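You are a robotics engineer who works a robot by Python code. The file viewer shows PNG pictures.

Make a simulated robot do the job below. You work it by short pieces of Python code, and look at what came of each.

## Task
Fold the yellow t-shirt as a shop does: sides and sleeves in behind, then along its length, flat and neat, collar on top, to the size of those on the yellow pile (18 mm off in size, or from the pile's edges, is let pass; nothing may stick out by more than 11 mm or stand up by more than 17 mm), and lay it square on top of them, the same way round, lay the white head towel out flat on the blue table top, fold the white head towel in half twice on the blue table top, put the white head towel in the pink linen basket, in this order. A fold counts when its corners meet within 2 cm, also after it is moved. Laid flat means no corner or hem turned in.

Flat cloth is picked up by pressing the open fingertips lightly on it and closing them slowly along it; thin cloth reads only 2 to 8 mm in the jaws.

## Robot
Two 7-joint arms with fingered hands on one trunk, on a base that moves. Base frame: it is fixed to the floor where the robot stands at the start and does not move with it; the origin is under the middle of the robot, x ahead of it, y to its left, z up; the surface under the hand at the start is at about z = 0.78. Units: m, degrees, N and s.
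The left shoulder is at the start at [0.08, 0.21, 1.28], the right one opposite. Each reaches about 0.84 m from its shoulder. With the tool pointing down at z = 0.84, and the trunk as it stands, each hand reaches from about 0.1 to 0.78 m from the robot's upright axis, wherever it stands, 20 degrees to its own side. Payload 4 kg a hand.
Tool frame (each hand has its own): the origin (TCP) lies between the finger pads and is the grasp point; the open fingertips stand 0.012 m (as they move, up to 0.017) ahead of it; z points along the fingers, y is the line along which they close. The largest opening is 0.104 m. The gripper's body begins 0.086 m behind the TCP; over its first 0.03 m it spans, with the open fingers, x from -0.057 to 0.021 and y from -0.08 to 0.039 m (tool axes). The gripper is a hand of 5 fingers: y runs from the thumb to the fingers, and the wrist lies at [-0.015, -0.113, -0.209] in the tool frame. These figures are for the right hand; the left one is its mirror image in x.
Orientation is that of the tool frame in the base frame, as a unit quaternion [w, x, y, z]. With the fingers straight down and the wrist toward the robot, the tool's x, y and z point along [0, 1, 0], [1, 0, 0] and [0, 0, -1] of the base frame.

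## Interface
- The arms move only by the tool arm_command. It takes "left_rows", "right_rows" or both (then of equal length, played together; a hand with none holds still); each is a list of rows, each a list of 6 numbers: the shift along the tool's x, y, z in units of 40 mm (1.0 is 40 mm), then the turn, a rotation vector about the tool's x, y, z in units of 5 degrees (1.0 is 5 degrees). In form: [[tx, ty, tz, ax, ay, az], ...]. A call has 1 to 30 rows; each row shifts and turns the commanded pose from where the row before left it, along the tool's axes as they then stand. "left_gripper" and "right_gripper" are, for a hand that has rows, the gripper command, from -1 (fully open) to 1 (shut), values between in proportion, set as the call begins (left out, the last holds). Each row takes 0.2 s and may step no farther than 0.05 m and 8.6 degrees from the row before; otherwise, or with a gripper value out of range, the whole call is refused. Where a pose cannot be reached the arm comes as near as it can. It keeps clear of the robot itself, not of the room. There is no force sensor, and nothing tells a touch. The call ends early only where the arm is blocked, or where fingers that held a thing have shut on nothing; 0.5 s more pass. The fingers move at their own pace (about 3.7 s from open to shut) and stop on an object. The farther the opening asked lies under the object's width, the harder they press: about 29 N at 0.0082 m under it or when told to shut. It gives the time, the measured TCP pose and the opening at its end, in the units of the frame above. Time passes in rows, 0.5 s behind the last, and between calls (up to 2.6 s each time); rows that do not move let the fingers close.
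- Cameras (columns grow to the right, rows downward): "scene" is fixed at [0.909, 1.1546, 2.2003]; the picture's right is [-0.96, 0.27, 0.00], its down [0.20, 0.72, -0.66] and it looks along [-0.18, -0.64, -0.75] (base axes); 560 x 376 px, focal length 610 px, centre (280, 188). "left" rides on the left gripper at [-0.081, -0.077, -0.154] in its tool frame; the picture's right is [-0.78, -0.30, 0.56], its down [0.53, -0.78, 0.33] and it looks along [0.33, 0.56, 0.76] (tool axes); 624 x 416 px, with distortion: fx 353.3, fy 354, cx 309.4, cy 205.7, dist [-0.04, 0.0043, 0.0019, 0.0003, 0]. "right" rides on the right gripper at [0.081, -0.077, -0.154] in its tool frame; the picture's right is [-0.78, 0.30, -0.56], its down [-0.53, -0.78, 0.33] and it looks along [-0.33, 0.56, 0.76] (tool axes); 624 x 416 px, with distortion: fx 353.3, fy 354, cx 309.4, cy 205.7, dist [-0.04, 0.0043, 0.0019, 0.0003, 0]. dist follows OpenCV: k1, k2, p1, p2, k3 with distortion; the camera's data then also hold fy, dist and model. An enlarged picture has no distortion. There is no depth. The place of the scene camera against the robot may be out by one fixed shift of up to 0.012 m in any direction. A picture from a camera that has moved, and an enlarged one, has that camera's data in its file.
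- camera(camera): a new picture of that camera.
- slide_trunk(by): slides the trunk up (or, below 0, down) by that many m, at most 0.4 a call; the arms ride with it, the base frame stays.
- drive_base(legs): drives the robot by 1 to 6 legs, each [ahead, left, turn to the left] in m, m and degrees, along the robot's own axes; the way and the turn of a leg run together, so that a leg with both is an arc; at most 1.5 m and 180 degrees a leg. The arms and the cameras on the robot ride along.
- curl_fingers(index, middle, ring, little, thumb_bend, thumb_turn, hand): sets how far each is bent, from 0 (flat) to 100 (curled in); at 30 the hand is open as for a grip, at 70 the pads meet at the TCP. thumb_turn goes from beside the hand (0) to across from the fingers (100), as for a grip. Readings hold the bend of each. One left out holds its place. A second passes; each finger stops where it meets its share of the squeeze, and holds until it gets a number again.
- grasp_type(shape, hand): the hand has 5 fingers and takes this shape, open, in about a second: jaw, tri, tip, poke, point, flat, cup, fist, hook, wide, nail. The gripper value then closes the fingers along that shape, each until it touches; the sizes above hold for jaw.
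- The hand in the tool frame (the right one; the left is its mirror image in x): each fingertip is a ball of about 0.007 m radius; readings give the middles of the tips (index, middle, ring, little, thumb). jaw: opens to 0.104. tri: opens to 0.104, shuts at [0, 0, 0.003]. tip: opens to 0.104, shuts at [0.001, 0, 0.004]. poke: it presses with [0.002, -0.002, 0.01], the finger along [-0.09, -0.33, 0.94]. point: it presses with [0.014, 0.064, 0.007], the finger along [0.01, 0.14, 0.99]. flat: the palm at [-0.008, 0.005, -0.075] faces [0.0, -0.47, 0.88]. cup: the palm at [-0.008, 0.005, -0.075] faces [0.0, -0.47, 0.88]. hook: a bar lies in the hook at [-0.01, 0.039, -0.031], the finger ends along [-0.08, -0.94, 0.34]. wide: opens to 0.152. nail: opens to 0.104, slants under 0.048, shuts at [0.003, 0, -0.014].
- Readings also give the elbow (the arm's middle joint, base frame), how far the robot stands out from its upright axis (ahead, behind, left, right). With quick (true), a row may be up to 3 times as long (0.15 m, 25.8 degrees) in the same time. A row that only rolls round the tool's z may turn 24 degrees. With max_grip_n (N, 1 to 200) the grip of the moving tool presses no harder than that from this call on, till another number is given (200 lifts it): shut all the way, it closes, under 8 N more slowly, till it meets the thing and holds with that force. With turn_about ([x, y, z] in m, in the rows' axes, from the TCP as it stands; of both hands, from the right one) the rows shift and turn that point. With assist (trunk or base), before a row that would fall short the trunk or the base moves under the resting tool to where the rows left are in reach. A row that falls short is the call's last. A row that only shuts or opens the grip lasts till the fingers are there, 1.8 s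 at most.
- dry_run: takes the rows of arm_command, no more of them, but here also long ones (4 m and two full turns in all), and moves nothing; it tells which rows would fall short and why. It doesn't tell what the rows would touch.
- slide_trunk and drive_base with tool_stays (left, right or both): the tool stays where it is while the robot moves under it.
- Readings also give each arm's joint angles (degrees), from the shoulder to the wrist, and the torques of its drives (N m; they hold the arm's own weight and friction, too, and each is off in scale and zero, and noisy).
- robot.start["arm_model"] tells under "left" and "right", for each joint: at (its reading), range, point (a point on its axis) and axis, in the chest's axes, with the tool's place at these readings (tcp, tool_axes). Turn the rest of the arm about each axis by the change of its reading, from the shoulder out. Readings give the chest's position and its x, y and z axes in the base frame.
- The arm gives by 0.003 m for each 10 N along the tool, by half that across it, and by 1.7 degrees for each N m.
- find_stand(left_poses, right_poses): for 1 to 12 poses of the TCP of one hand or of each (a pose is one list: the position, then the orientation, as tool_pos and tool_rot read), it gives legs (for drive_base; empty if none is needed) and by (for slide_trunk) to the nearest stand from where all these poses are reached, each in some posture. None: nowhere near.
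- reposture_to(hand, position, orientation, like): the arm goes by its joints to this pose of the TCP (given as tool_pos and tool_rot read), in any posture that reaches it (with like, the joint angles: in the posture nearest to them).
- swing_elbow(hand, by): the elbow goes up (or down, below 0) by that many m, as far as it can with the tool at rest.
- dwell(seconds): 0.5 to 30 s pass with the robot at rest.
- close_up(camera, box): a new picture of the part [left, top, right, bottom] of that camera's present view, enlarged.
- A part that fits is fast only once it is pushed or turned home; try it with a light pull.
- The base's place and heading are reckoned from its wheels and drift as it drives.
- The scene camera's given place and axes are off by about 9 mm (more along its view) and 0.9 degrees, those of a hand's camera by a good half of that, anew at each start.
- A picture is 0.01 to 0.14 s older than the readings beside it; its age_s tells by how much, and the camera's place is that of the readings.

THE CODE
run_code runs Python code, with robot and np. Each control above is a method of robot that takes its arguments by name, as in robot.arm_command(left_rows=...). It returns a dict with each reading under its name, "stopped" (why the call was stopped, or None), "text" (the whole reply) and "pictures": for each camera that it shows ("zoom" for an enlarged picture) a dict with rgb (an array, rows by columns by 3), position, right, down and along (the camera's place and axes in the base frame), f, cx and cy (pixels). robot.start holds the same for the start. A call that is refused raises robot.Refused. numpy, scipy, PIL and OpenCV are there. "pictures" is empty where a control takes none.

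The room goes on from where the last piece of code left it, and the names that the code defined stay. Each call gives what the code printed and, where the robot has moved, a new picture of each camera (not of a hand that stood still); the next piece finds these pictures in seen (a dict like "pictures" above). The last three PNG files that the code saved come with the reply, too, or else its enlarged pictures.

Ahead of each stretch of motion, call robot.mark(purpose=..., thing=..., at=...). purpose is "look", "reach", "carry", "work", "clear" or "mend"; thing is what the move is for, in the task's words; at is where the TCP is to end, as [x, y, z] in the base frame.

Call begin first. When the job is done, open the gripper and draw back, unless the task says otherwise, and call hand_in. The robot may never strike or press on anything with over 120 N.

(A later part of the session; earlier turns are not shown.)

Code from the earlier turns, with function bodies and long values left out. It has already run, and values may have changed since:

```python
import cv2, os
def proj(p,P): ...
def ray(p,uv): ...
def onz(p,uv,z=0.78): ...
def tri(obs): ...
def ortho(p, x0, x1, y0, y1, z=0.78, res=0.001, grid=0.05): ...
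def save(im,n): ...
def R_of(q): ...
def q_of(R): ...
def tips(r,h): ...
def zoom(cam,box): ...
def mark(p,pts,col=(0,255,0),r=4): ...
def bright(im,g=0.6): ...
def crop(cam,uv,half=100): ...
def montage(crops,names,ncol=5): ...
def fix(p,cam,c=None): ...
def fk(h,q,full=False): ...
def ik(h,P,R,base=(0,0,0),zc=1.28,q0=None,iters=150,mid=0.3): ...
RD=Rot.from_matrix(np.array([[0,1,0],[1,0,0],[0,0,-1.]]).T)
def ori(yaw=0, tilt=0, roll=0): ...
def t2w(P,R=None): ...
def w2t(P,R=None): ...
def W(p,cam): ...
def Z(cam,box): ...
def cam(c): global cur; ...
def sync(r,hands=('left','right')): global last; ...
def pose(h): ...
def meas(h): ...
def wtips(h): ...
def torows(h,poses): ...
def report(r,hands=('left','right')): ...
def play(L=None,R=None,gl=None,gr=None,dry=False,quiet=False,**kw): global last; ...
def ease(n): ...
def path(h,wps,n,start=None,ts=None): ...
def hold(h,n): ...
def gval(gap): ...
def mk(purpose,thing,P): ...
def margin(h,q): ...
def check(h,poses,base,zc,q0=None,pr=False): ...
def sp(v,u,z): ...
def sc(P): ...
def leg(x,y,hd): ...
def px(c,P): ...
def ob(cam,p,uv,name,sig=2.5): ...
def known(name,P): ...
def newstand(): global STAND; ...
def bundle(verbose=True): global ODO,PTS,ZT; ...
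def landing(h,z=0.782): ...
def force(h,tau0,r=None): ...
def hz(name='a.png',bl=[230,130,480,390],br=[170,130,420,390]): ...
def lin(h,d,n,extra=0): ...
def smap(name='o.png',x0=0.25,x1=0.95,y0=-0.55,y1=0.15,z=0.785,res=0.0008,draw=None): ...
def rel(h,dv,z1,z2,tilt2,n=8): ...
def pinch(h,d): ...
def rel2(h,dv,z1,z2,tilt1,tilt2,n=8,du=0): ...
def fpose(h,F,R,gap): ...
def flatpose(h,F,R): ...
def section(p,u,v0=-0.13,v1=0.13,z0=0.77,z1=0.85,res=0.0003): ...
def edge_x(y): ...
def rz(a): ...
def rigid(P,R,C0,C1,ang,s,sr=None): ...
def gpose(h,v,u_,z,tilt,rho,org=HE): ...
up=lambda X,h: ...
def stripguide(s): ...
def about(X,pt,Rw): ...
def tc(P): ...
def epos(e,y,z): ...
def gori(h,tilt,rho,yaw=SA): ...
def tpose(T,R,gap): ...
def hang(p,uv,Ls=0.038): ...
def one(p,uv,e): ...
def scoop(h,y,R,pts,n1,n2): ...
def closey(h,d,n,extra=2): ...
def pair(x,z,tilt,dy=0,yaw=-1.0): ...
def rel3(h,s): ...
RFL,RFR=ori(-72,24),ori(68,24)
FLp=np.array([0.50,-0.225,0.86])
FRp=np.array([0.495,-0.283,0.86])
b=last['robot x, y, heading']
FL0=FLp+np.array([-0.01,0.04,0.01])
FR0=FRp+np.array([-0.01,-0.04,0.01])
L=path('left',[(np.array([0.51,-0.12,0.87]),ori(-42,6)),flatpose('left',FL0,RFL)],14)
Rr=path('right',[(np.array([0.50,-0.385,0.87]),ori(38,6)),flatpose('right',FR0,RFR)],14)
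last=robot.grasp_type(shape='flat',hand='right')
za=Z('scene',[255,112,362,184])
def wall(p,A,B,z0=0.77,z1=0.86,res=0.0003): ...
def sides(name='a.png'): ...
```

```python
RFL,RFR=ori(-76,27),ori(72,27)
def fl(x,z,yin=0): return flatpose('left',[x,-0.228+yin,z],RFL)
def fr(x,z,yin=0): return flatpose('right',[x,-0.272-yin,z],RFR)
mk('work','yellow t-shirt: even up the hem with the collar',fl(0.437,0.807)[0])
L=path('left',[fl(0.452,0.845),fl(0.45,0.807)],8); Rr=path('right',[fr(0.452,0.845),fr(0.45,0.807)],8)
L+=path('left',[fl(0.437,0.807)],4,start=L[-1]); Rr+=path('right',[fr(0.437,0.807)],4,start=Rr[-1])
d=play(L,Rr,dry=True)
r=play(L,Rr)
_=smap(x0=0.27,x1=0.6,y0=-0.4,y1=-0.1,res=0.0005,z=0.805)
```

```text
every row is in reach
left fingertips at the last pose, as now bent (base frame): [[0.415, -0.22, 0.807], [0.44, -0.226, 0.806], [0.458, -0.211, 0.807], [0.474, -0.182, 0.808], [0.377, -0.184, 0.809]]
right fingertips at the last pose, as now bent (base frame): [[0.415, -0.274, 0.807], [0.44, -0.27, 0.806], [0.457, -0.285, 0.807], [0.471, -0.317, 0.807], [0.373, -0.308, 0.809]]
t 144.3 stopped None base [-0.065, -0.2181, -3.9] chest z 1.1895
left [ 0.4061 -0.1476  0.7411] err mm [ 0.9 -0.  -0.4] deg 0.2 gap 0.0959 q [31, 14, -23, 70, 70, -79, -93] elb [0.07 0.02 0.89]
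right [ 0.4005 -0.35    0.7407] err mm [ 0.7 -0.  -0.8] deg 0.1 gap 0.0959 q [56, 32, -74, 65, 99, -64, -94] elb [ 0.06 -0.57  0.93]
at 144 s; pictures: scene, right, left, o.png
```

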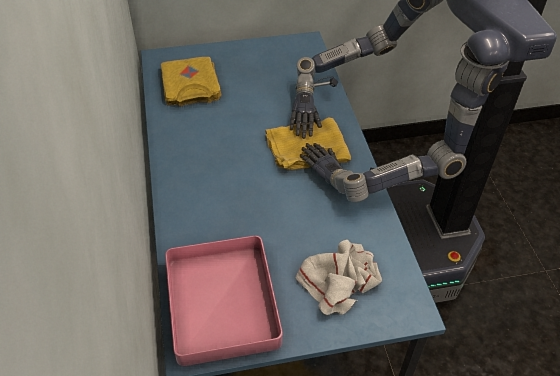

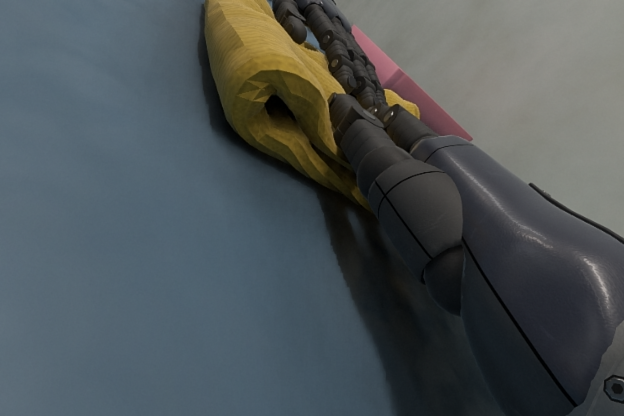

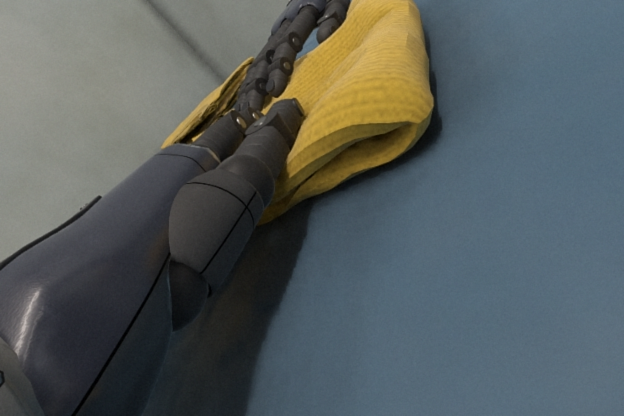

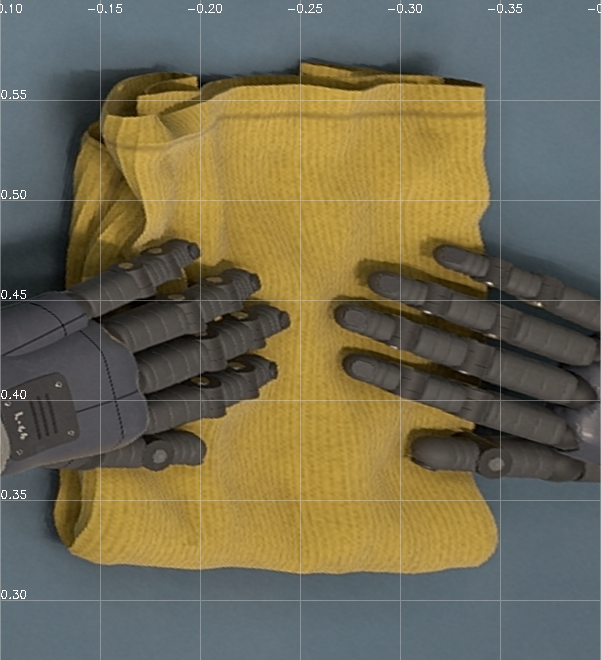

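```python
L=path('left',[fl(0.437,0.803)],2); Rr=path('right',[fr(0.437,0.8025)],2)
L+=path('left',[fl(0.428,0.803)],4,start=L[-1]); Rr+=path('right',[fr(0.425,0.8025)],4,start=Rr[-1])
r=play(L,Rr)
_=smap(x0=0.27,x1=0.6,y0=-0.4,y1=-0.1,res=0.0005,z=0.805)
```

```text
t 148.8 stopped None base [-0.065, -0.2181, -3.9] chest z 1.1895
left [ 0.397  -0.1471  0.7368] err mm [ 0.8  0.4 -0.7] deg 0.2 gap 0.0959 q [31, 13, -23, 71, 70, -79, -94] elb [0.06 0.02 0.89]
right [ 0.3884 -0.3498  0.7363] err mm [ 0.6  0.2 -0.7] deg 0.1 gap 0.0 q [59, 30, -76, 66, 97, -65, -94] elb [ 0.05 -0.57  0.93]
at 149 s; pictures: scene, right, left, o.png
```

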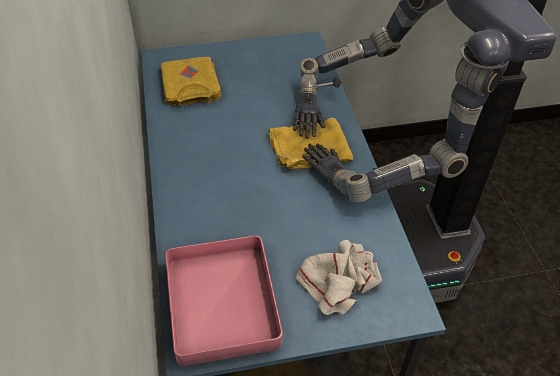

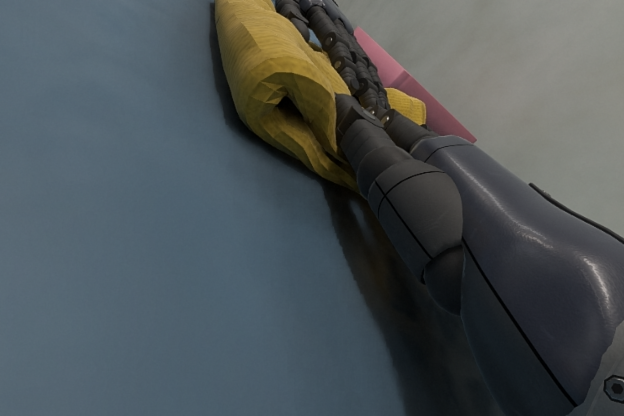

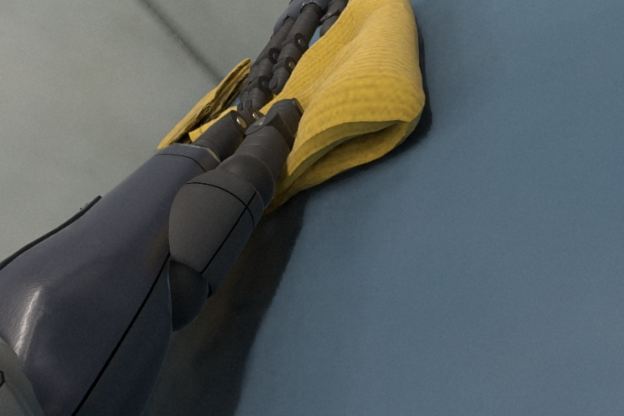

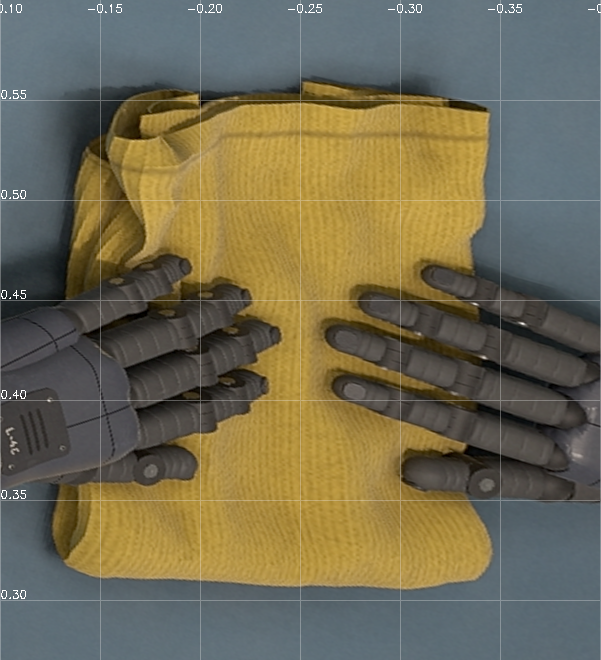

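```python
mk('work','yellow t-shirt: pat the folds flat',fl(0.327,0.795)[0])
t0={h:last[h+'_joint torques'] for h in('left','right')}
r=play(path('left',[fl(0.428,0.795)],3)+[fl(0.428,0.795)],path('right',[fr(0.425,0.795)],3)+[fr(0.425,0.795)])
for h in('left','right'): print(force(h,t0[h]).round(1),wtips(h)[:,2].round(4))
RFL,RFR=ori(-82,27),ori(78,27)
L=path('left',[fl(0.42,0.84),fl(0.34,0.845),fl(0.333,0.795)],11); Rr=path('right',[fr(0.42,0.84),fr(0.34,0.845),fr(0.333,0.795)],11)
d=play(L,Rr,dry=True)
if d['text'].startswith('every'):
    r=play(L+[L[-1]],Rr+[Rr[-1]]); print(wtips('left')[:,2].round(4),wtips('right')[:,2].round(4))
    _=smap(x0=0.25,x1=0.58,y0=-0.4,y1=-0.1,res=0.0005,z=0.8)
```

```text
t 150.4 stopped None base [-0.065, -0.2181, -3.9] chest z 1.1896
left [ 0.3968 -0.147   0.7301] err mm [0.6 0.5 0.6] deg 0.3 gap 0.0 q [31, 13, -22, 69, 70, -79, -95] elb [0.07 0.02 0.89]
right [ 0.3882 -0.3497  0.7304] err mm [0.4 0.3 0.9] deg 0.4 gap 0.0959 q [58, 29, -75, 65, 98, -65, -95] elb [ 0.05 -0.56  0.92]
[ 1.8 -2.   2. ] [0.7967 0.7971 0.7958 0.7968 0.7975]
[ 0.7 -0.   2.9] [0.7964 0.7969 0.7972 0.7967 0.7984]
every row is in reach
left fingertips at the last pose, as now bent (base frame): [[0.311, -0.219, 0.795], [0.335, -0.226, 0.795], [0.355, -0.213, 0.794], [0.374, -0.185, 0.795], [0.276, -0.177, 0.796]]
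right fingertips at the last pose, as now bent (base frame): [[0.311, -0.277, 0.795], [0.335, -0.27, 0.795], [0.354, -0.284, 0.795], [0.372, -0.314, 0.795], [0.274, -0.315, 0.796]]
t 153.5 stopped None base [-0.0649, -0.2181, -3.9] chest z 1.1884
left [ 0.3104 -0.1446  0.7291] err mm [ 0.5  0.1 -0.4] deg 0.6 gap 0.0959 q [37, 0, -20, 82, 64, -91, -100] elb [ 0.01 -0.02  0.89]
right [ 0.3046 -0.3531  0.7304] err mm [0.5 0.4 0.9] deg 0.7 gap 0.0959 q [85, 22, -92, 77, 90, -76, -98] elb [-0.02 -0.55  0.91]
[0.7957 0.7968 0.7972 0.7966 0.7964] [0.7968 0.7938 0.7975 0.7983 0.7986]
at 153 s; pictures: scene, right, left, o.png
```

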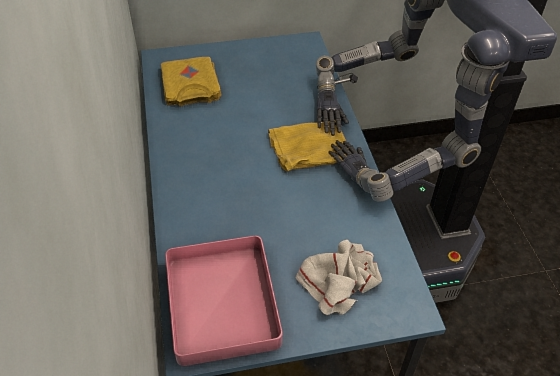

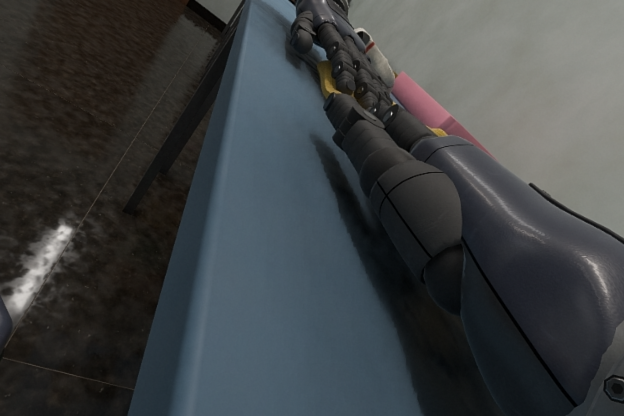

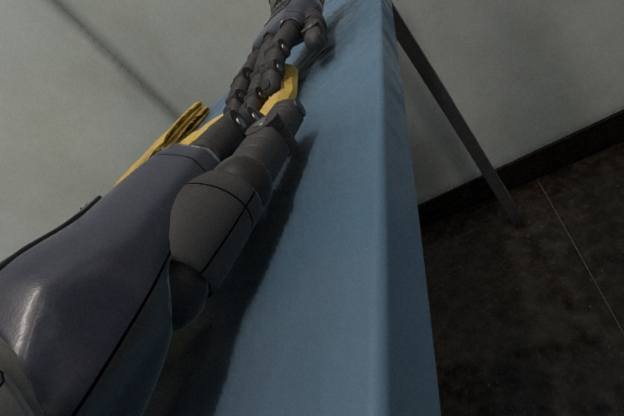

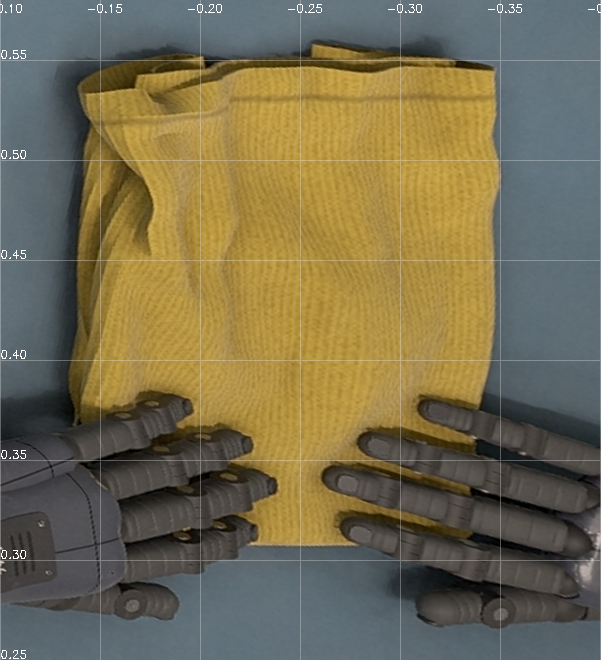

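```python
t0={h:last[h+'_joint torques'] for h in('left','right')}
r=play(path('left',[fl(0.333,0.7905)],2)+[fl(0.333,0.7905)],path('right',[fr(0.333,0.7905)],2)+[fr(0.333,0.7905)])
for h in('left','right'): print(force(h,t0[h]).round(1),wtips(h)[:,2].round(4))
RFL,RFR=ori(-76,27),ori(72,27)
L=path('left',[fl(0.345,0.84),fl(0.48,0.85,-0.008),fl(0.495,0.825,-0.008),fl(0.495,0.801,0.004),fl(0.495,0.7915,0.005)],15)
Rr=path('right',[fr(0.345,0.84),fr(0.48,0.84),fr(0.495,0.805),fr(0.495,0.7925),fr(0.495,0.7915)],15,ts=[0,0.2,0.65,0.82,0.92,1])
d=play(L,Rr,dry=True)
if d['text'].startswith('every'):
    r=play(L+[L[-1]],Rr+[Rr[-1]]); print(wtips('left')[:,2].round(4),wtips('right')[:,2].round(4))
    mk('clear','yellow t-shirt',flatpose('left',FL0,RFL)[0])
    r=play(path('left',[fl(0.495,0.83,0.01),flatpose('left',FL0+[0,0.03,0],ori(-72,24))],6),path('right',[fr(0.495,0.83,0.005),flatpose('right',FR0,ori(68,24))],6))
    sides(); _=smap(x0=0.25,x1=0.58,y0=-0.4,y1=-0.1,res=0.0005,z=0.8)
```

```text
t 154.6 stopped None base [-0.065, -0.2181, -3.9] chest z 1.1884
left [ 0.3106 -0.1451  0.7266] err mm [ 0.7 -0.4  1.6] deg 0.9 gap 0.0 q [37, 0, -20, 81, 64, -90, -101] elb [ 0.01 -0.02  0.89]
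right [ 0.3042 -0.3535  0.7264] err mm [ 0.1 -0.   1.4] deg 0.8 gap 0.0 q [85, 22, -92, 76, 90, -76, -98] elb [-0.02 -0.55  0.91]
[ 0.6 -1.2  3.2] [0.7935 0.7939 0.7945 0.7946 0.794 ]
[0.6 0.  1.3] [0.7937 0.7939 0.7942 0.7938 0.7946]
every row is in reach
left fingertips at the last pose, as now bent (base frame): [[0.473, -0.216, 0.792], [0.498, -0.22, 0.791], [0.517, -0.206, 0.792], [0.532, -0.176, 0.792], [0.434, -0.179, 0.793]]
right fingertips at the last pose, as now bent (base frame): [[0.473, -0.273, 0.792], [0.498, -0.269, 0.792], [0.516, -0.286, 0.792], [0.529, -0.316, 0.792], [0.431, -0.307, 0.793]]
t 158.5 stopped None base [-0.065, -0.2181, -3.9] chest z 1.1888
left [ 0.4644 -0.1426  0.728 ] err mm [ 1.1 -0.1  2. ] deg 0.4 gap 0.0 q [26, 27, -25, 51, 78, -74, -98] elb [0.14 0.04 0.91]
right [ 0.4583 -0.3493  0.7273] err mm [0.5 0.7 1.3] deg 0.6 gap 0.0 q [37, 39, -63, 45, 108, -64, -101] elb [ 0.13 -0.56  0.95]
[0.7945 0.7932 0.7952 0.7939 0.7965] [0.7943 0.7928 0.7954 0.7953 0.7953]
t 160.2 stopped None base [-0.065, -0.2181, -3.9] chest z 1.189
left [ 0.4521 -0.073   0.8086] err mm [ 0.3  0.8 -0.5] deg 0.1 gap 0.0959 q [37, 25, -23, 71, 70, -87, -83] elb [0.12 0.06 0.91]
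right [ 0.441  -0.401   0.8087] err mm [-0.2  0.3 -0.4] deg 0.3 gap 0.0 q [54, 41, -69, 68, 98, -67, -81] elb [ 0.09 -0.6   0.96]
at 160 s; pictures: scene, right, left, a.png, o.png
```

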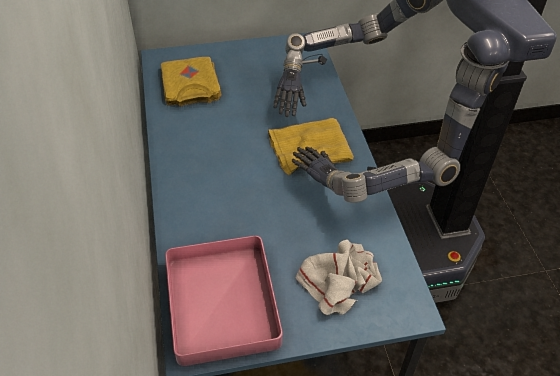

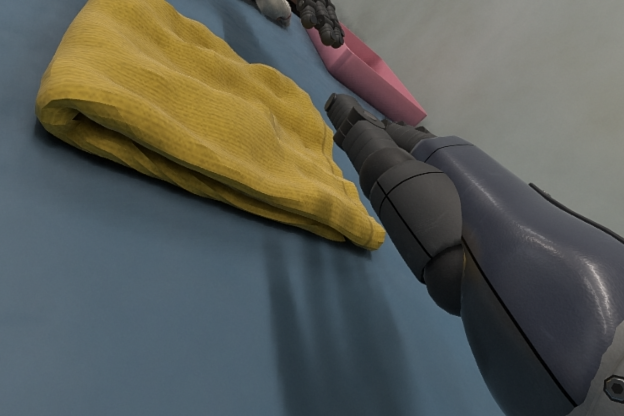

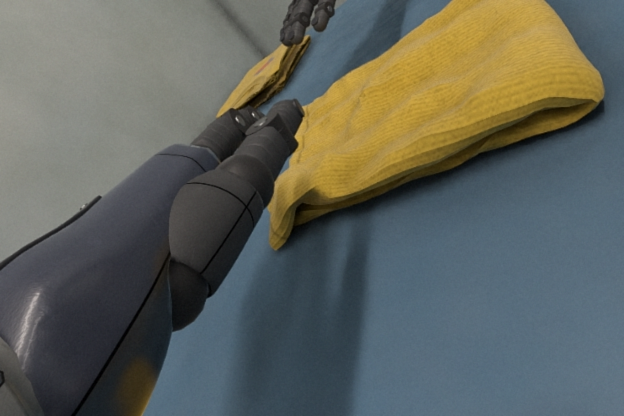

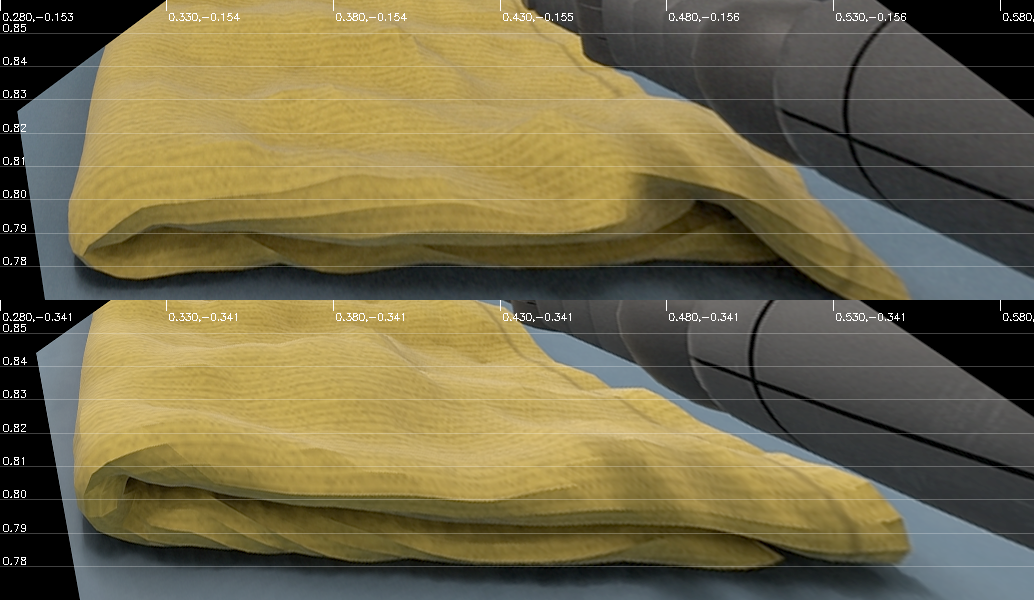

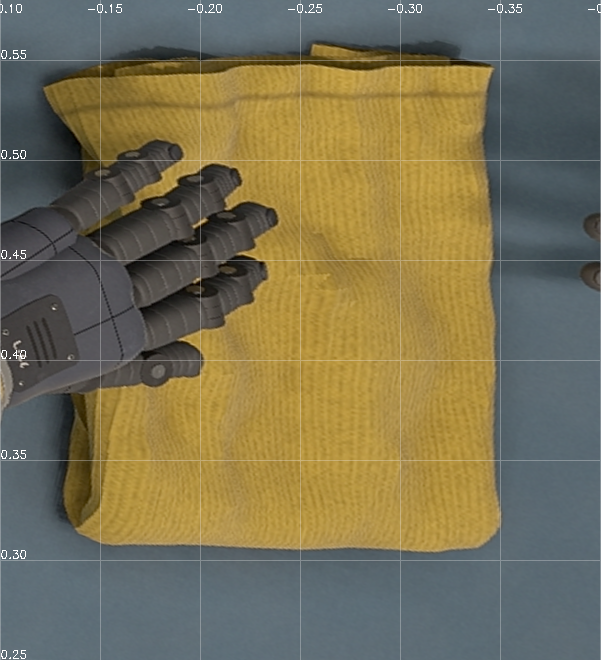

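```python
zl=Z('left',[245,150,365,265]); za=Z('scene',[255,122,348,185])
save(np.vstack([cv2.resize(bright(x['rgb'],0.8),(840,560),interpolation=cv2.INTER_CUBIC) for x in(zl,za)]),'b.png')
print(zl['rgb'].shape,za['rgb'].shape)
```

```text
(414, 624, 3) (376, 560, 3)
at 160 s; pictures: b.png
```

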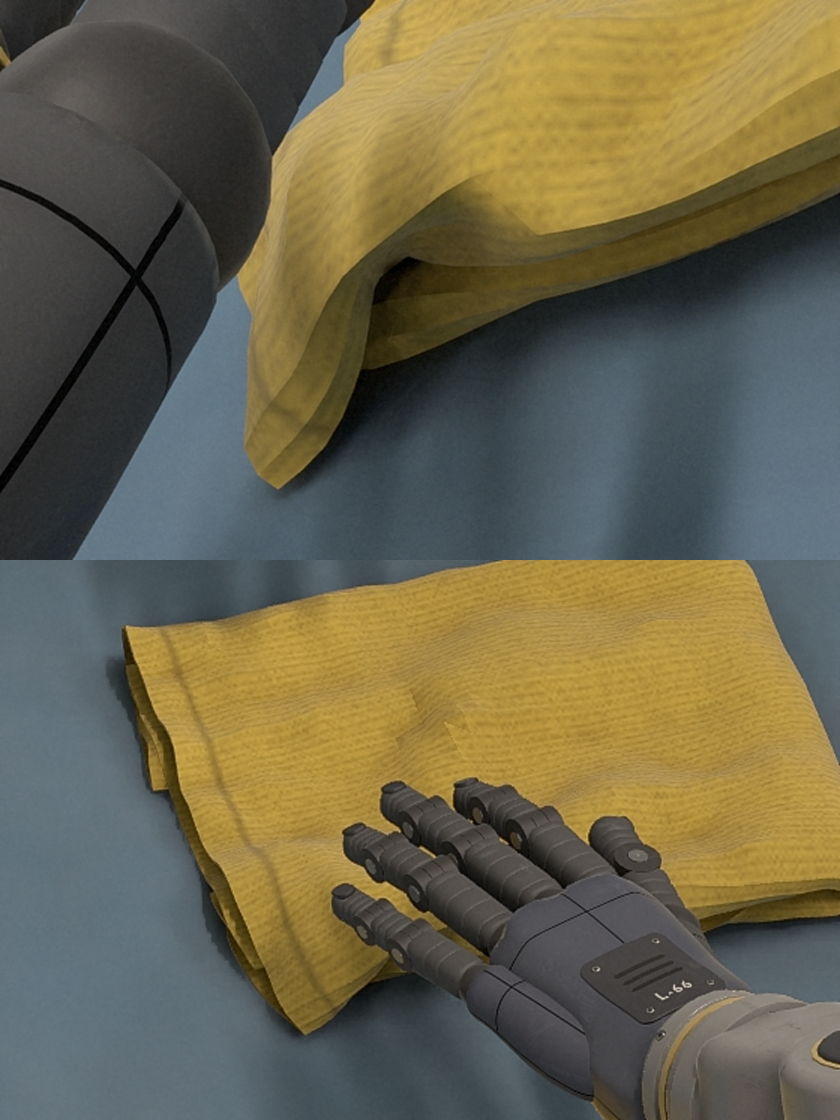

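```python
X_,e=tri([(zl,(278/1.346,488/1.353)),(za,(305/1.5,475/1.49))]); print(X_.round(4),e)
print('hemR',onz(za,(125/1.5,66/1.49),0.797).round(4))
pl=cam('left'); pr=cam('right')
print('left side',[onz(pl,uv,0.783).round(3) for uv in[(300,222),(350,204),(420,179),(500,150),(570,127)]])
print('right side',[onz(pr,uv,0.783).round(3) for uv in[(345,241),(280,222),(200,192),(120,162),(70,143)]])
```

```text
[ 0.531  -0.1387  0.7798] [0.00033670648876913084, 0.0003367064887689851]
hemR [ 0.5454 -0.3491  0.797 ]
left side [array([ 0.506, -0.157,  0.783]), array([ 0.456, -0.154,  0.783]), array([ 0.401, -0.15 ,  0.783]), array([ 0.353, -0.147,  0.783]), array([ 0.319, -0.143,  0.783])]
right side [array([ 0.514, -0.341,  0.783]), array([ 0.448, -0.343,  0.783]), array([ 0.389, -0.339,  0.783]), array([ 0.344, -0.337,  0.783]), array([ 0.32 , -0.335,  0.783])]
at 160 s; pictures: none, as the robot has not moved
```

```python
RT=ori(-84,16)
mk('mend','yellow t-shirt: tuck in the hem corner',flatpose('left',[0.533,-0.152,0.788],RT)[0])
L=path('left',[flatpose('left',[0.525,-0.118,0.835],RT),flatpose('left',[0.533,-0.118,0.788],RT)],8)
Rr=path('right',[fr(0.48,0.83),fr(0.48,0.798)],8)
L+=path('left',[flatpose('left',[0.533,-0.154,0.788],RT)],6,start=L[-1])
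d=play(L,Rr,dry=True)
if d['text'].startswith('every'):
    r=play(L,Rr); print(wtips('left').round(3))
    za=Z('scene',[255,122,348,185]); save(cv2.resize(bright(za['rgb'],0.8),(1120,752),interpolation=cv2.INTER_CUBIC),'b.png')
```

```text
every row is in reach
left fingertips at the last pose, as now bent (base frame): [[0.512, -0.143, 0.79], [0.535, -0.152, 0.787], [0.556, -0.139, 0.789], [0.576, -0.113, 0.796], [0.479, -0.102, 0.8]]
right fingertips at the last pose, as now bent (base frame): [[0.458, -0.275, 0.79], [0.483, -0.27, 0.797], [0.5, -0.285, 0.799], [0.514, -0.316, 0.799], [0.417, -0.308, 0.799]]
t 163.5 stopped None base [-0.065, -0.2181, -3.9] chest z 1.1894
left [ 0.5123 -0.0586  0.7388] err mm [ 0.6  0.5 -1.3] deg 0.4 gap 0.0959 q [25, 47, -25, 30, 73, -82, -104] elb [0.22 0.07 0.97]
right [ 0.4431 -0.3495  0.7316] err mm [ 0.3  0.5 -0.9] deg 0.3 gap 0.0 q [42, 36, -66, 52, 104, -64, -98] elb [ 0.11 -0.57  0.94]
[[ 0.51  -0.144  0.79 ]
 [ 0.533 -0.153  0.788]
 [ 0.555 -0.14   0.789]
 [ 0.574 -0.114  0.796]
 [ 0.477 -0.104  0.8  ]]
at 164 s; pictures: scene, right, left, b.png
```

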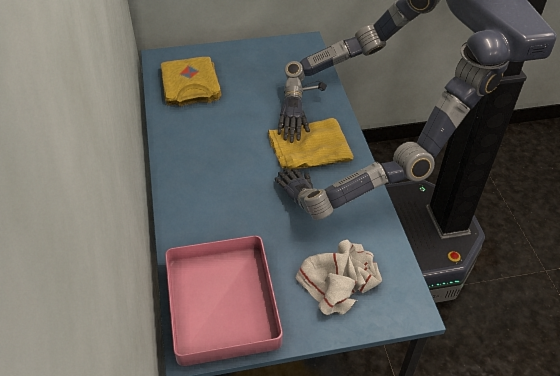

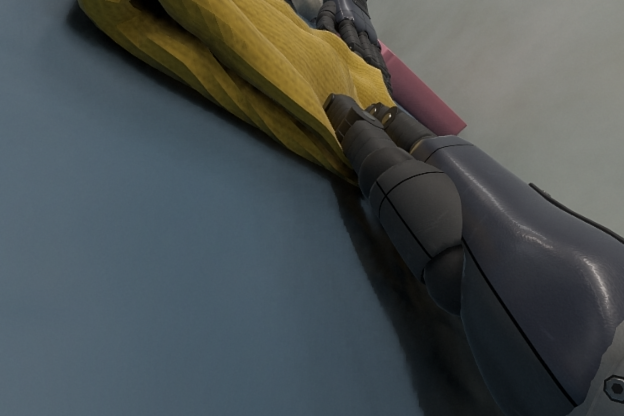

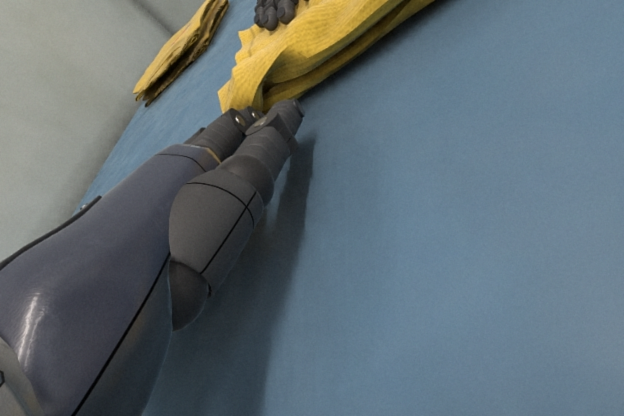

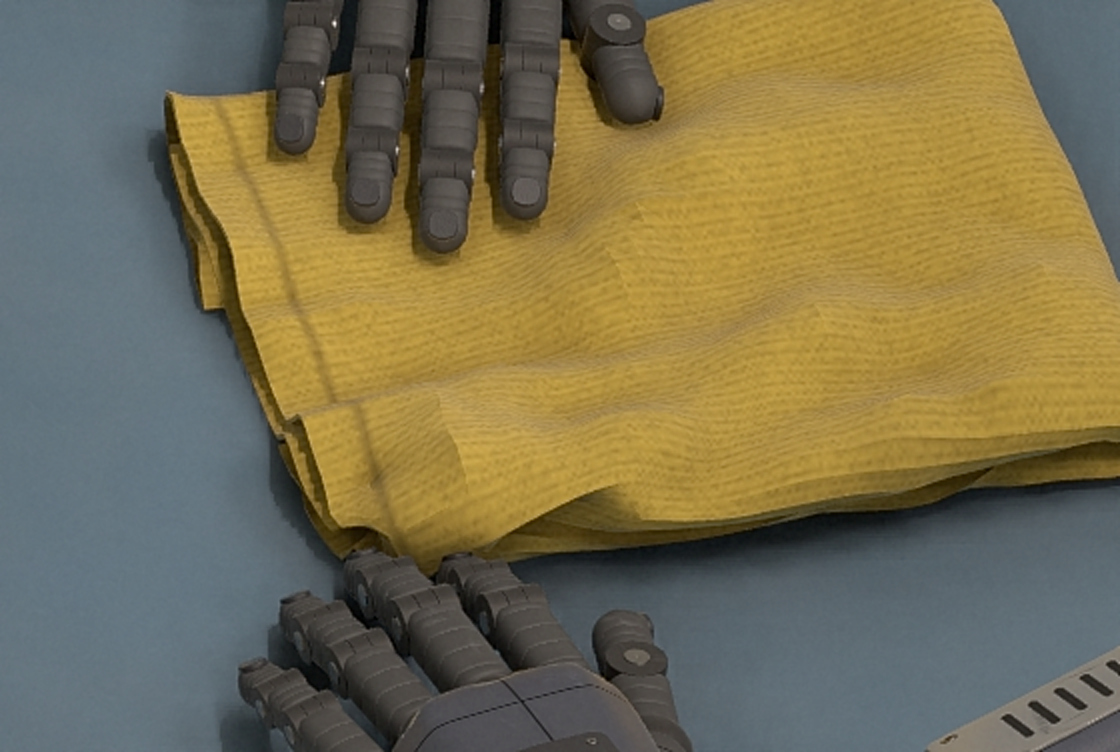

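```python
RT2=ori(-84,24)
L=path('left',[flatpose('left',[0.533,-0.155,0.82],RT),flatpose('left',[0.53,-0.175,0.826],RT2),flatpose('left',[0.528,-0.187,0.803],RT2),flatpose('left',[0.528,-0.193,0.792],RT2)],10)
L+=[L[-1]]*2
L+=path('left',[flatpose('left',[0.528,-0.193,0.83],RT2),flatpose('left',[0.50,-0.13,0.875],ori(-72,22))],7,start=L[-1])
d=play(L,None,dry=True)
if d['text'].startswith('every'):
    r=play(L,None)
    zl=Z('left',[245,110,405,265]); za=Z('scene',[255,122,348,185])
    save(np.vstack([cv2.resize(bright(x['rgb'],0.8),(840,560),interpolation=cv2.INTER_CUBIC) for x in(zl,za)]),'b.png')
    _=smap(x0=0.25,x1=0.58,y0=-0.4,y1=-0.1,res=0.0005,z=0.79)
```

```text
every row is in reach
left fingertips at the last pose, as now bent (base frame): [[0.477, -0.124, 0.875], [0.501, -0.127, 0.875], [0.52, -0.111, 0.875], [0.533, -0.081, 0.879], [0.437, -0.09, 0.881]]
t 168.2 stopped None base [-0.065, -0.2181, -3.9] chest z 1.1887
left [ 0.461  -0.0461  0.8159] err mm [-0.1  0.7 -1.4] deg 0.6 gap 0.0 q [38, 29, -23, 69, 70, -89, -83] elb [0.13 0.07 0.92]
at 168 s; pictures: scene, left, b.png, o.png
```

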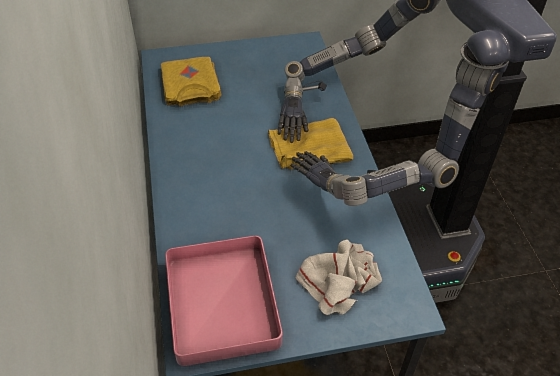

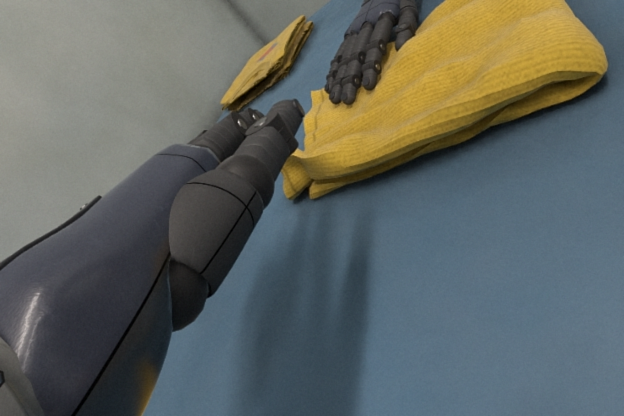

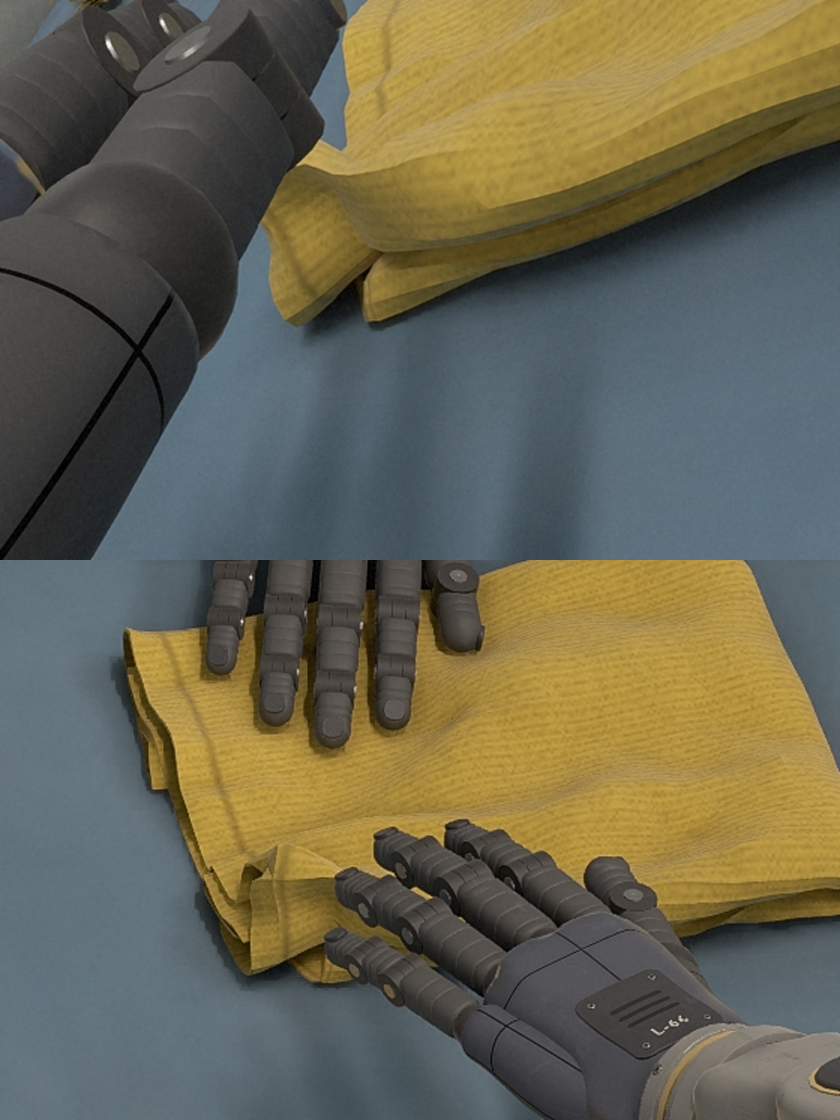

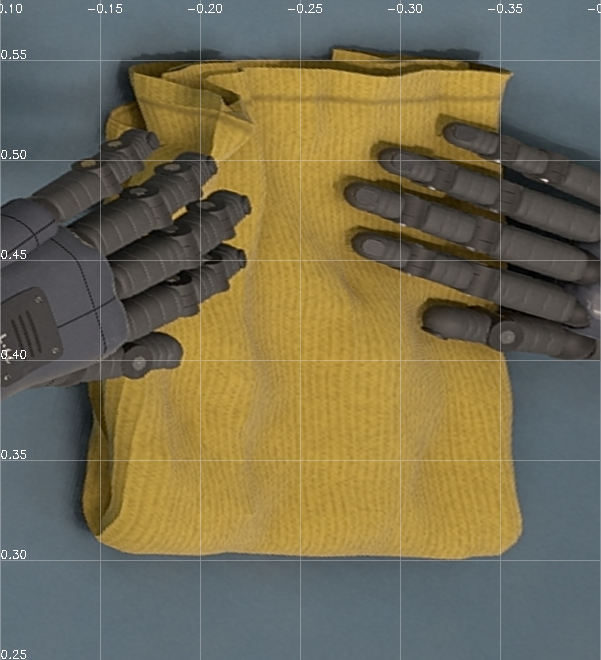

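```python
PC0=np.array([0.4265,-0.2445,0]); PA0=-2.8   # packet centre and axis (fold -> hem)
yc=-0.235; PC1=np.array([edge_x(yc)+0.1225-0.02,yc,0])
b=last['robot x, y, heading']
for y0 in(135,125,115):
    A=[rigid(PC0+[0,0,0.785],ori(y0,0),PC0,PC1,-180.6,s) for s in np.linspace(0,1,9)]
    print(y0,check('right',A,b,1.19,np.array([20,70,-80,44,111,-80,-100.]),pr=(y0==125)))
```

```text
135 (16, 6, np.float64(0.0))
   right [ 0.426 -0.244  0.785] [   5.   63.  -76.   39.  100.  -83. -102.] 0.0 [ 0.26 -0.49  1.05]
   right [ 0.415 -0.243  0.785] [ 17.  56. -76.  59.  90. -71. -75.] 0.0 [ 0.22 -0.54  1.02]
   right [ 0.404 -0.242  0.785] [ 27.  48. -78.  75.  73. -61. -47.] 0.0 [ 0.18 -0.56  0.99]
   right [ 0.392 -0.241  0.785] [ 33.  39. -79.  87.  48. -59. -16.] 0.0 [ 0.13 -0.56  0.95]
   right [ 0.381 -0.24   0.785] [ 32.  27. -77.  95.  21. -64.  10.] 0.0 [ 0.09 -0.53  0.92]
   right [ 0.369 -0.239  0.785] [ 23.  18. -70.  98.  -3. -73.  35.] 0.0 [ 0.07 -0.49  0.9 ]
   right [ 0.358 -0.237  0.785] [  3.  16. -56.  96. -18. -86.  59.] 0.0 [ 0.07 -0.46  0.9 ]
   right [ 0.347 -0.236  0.785] [-35.  16. -17.  89. -32. -97.  75.] 0.0 [ 0.06 -0.4   0.9 ]
   right [ 0.335 -0.235  0.785] [-84.  29.  49.  81. -59. -97.  82.] 0.0 [ 0.01 -0.3   0.92]
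125 (18, 6, np.float64(0.0))
115 (17, 6, np.float64(0.0))
at 168 s; pictures: none, as the robot has not moved
```

```python
Y0=124
mk('reach','yellow t-shirt: to turn it half round',PC0+[0,0,0.79])
Pr,Rr_=pose('right')
Rr=path('right',[(Pr+[0,0,0.05],Rr_),(np.array([0.43,-0.29,0.845]),ori(100,10)),(PC0+[0,0,0.87],ori(Y0,0))],13)
L=path('left',[(np.array([0.42,0.0,0.90]),ori(-50,15))],13)
d=play(L,Rr,dry=True)
if d['text'].startswith('every'):
    r=play(L,Rr)
    robot.grasp_type(shape='wide',hand='right'); last=robot.grasp_type(shape='jaw',hand='left')
    print(last['right_fingertips'],last['right_bend'])
    _=smap(x0=0.25,x1=0.58,y0=-0.4,y1=-0.1,res=0.0005,z=0.79)
```

```text
every row is in reach
left fingertips at the last pose, as now bent (base frame): [[0.469, -0.071, 0.948], [0.493, -0.066, 0.945], [0.504, -0.043, 0.947], [0.505, -0.011, 0.954], [0.419, -0.056, 0.959]]
right fingertips at the last pose, as now bent (base frame): [[0.366, -0.17, 0.894], [0.379, -0.149, 0.888], [0.401, -0.143, 0.894], [0.433, -0.149, 0.906], [0.367, -0.215, 0.916]]
t 171.5 stopped None base [-0.065, -0.2181, -3.9] chest z 1.1886
left [0.4201 0.0007 0.8984] err mm [ 0.1  0.7 -1.6] deg 0.3 gap 0.0 q [46, 21, -20, 101, 56, -94, -54] elb [0.09 0.06 0.9 ]
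right [ 0.427  -0.244   0.8695] err mm [ 0.5  0.5 -0.5] deg 0.0 gap 0.0 q [10, 69, -74, 51, 101, -88, -90] elb [ 0.27 -0.51  1.08]
[[0.0062, 0.0831, -0.0152], [-0.0102, 0.083, -0.0128], [-0.0287, 0.0827, -0.0168], [-0.0458, 0.0778, -0.0379], [-0.0003, -0.083, -0.0149]] [14.0, 16.0, 13.0, 0.0, 0.0, 100.0]
at 173 s; pictures: scene, right, left, o.png
```

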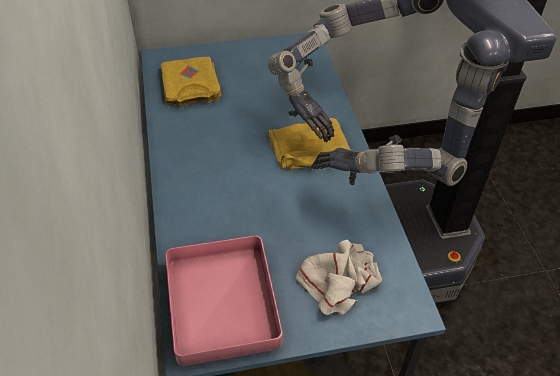

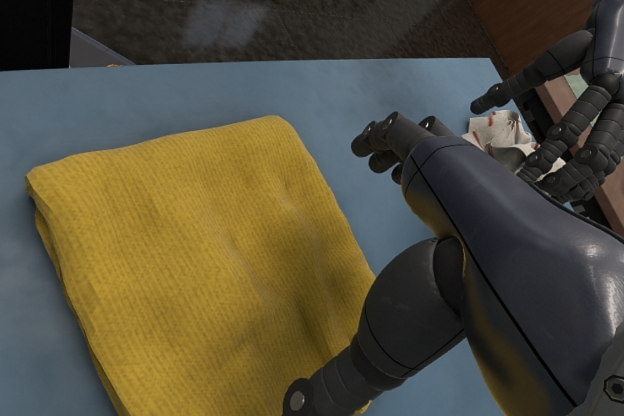

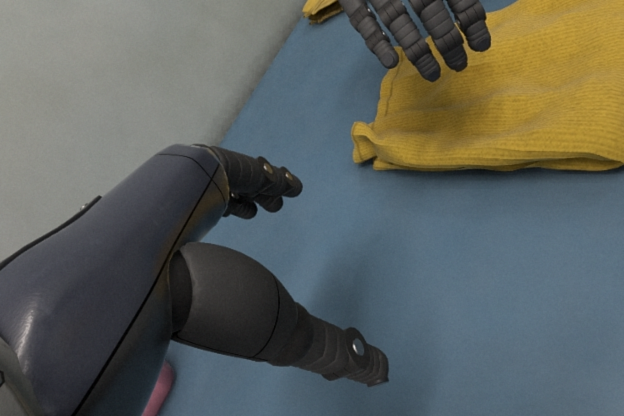

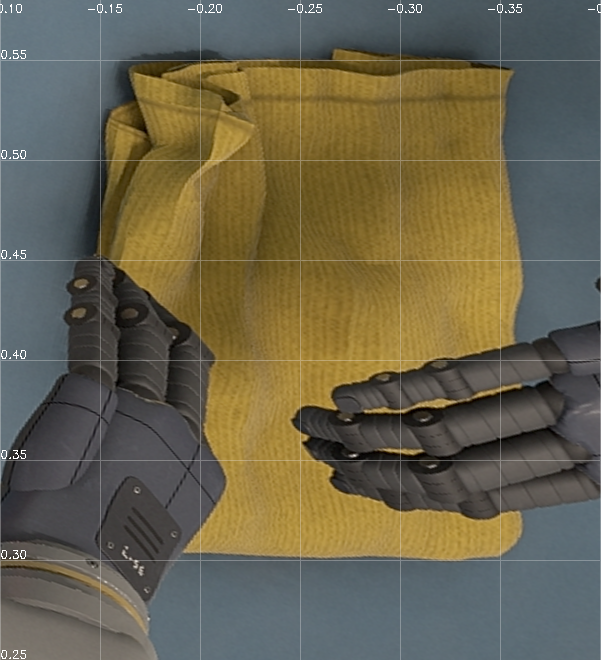

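```python
PW=(PC0+[0,0,0.7795],ori(Y0,0.7,3))
Rr=path('right',[up(PW,0.03),PW],8)
r=play(None,Rr); print(wtips('right').round(4),r['right_bend'])
PCm=np.array([0.40,-0.238,0])
mk('carry','yellow t-shirt: turn it half round, open end to the table edge',PCm+[0,0,0.78])
ANG=-180.6
r=play(None,[rigid(*PW,PC0,PCm,ANG,s) for s in 0.12*ease(6)]); print(wtips('right').round(4),r['right_bend'])
BOX=[np.array([x,y,0]) for x,y in((0.305,-0.145),(0.548,-0.157),(0.546,-0.347),(0.303,-0.336),(0.305,-0.145))]
def boxguide(s): return [[rigid(P,RD,PC0,PCm,ANG,s)[0] for P in BOX]]
_=smap(x0=0.22,x1=0.6,y0=-0.44,y1=-0.06,res=0.0006,z=0.79,draw=boxguide(0.12))
```

```text
t 175.4 stopped None base [-0.065, -0.2181, -3.9] chest z 1.1892
right [ 0.4271 -0.2436  0.7808] err mm [0.6 0.9 1.3] deg 0.2 gap 0.1519 q [3, 64, -75, 35, 100, -85, -101] elb [ 0.26 -0.48  1.05]
[[ 0.3764 -0.1778  0.7972]
 [ 0.3898 -0.1674  0.7953]
 [ 0.4056 -0.1586  0.7971]
 [ 0.4235 -0.1528  0.8172]
 [ 0.4747 -0.313   0.7959]] [14.0, 16.0, 13.0, 0.0, 0.0, 100.0]
t 177.0 stopped None base [-0.065, -0.2181, -3.9] chest z 1.189
right [ 0.4245 -0.2423  0.7809] err mm [1.2 1.4 1.4] deg 0.4 gap 0.1519 q [14, 59, -78, 52, 96, -72, -78] elb [ 0.24 -0.53  1.03]
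[[ 0.4014 -0.1634  0.7958]
 [ 0.4183 -0.1583  0.7937]
 [ 0.4352 -0.1553  0.7974]
 [ 0.454  -0.1564  0.8176]
 [ 0.4438 -0.3232  0.7936]] [14.0, 16.0, 13.0, 0.0, 0.0, 100.0]
at 177 s; pictures: scene, right, o.png
```

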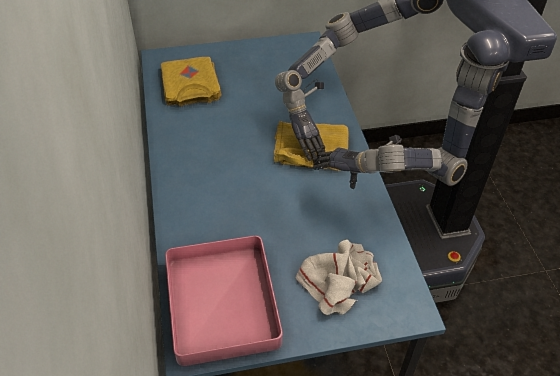

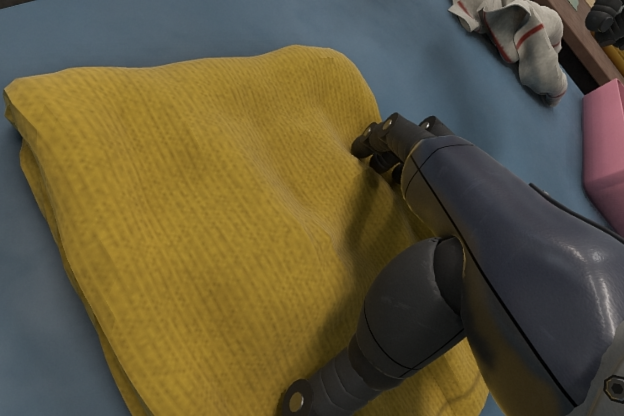

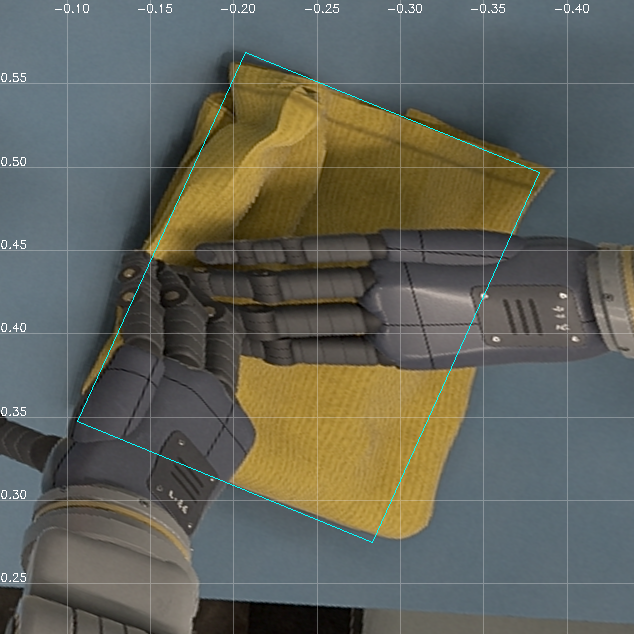

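```python
r=play(None,[rigid(*PW,PC0,PCm,ANG,s) for s in 0.12+0.43*ease(15)]); print(wtips('right')[:,2].round(4),r['right_bend'])
_=smap(x0=0.22,x1=0.6,y0=-0.44,y1=-0.06,res=0.0006,z=0.79,draw=boxguide(0.55))
```

```text
t 180.6 stopped None base [-0.065, -0.2181, -3.9] chest z 1.1889
right [ 0.4127 -0.2403  0.781 ] err mm [0.8 0.7 1.5] deg 0.6 gap 0.1519 q [31, 39, -86, 90, 23, -58, 32] elb [ 0.14 -0.55  0.96]
[0.7962 0.7941 0.7977 0.8178 0.7945] [14.0, 16.0, 13.0, 0.0, 0.0, 100.0]
at 181 s; pictures: scene, right, o.png
```

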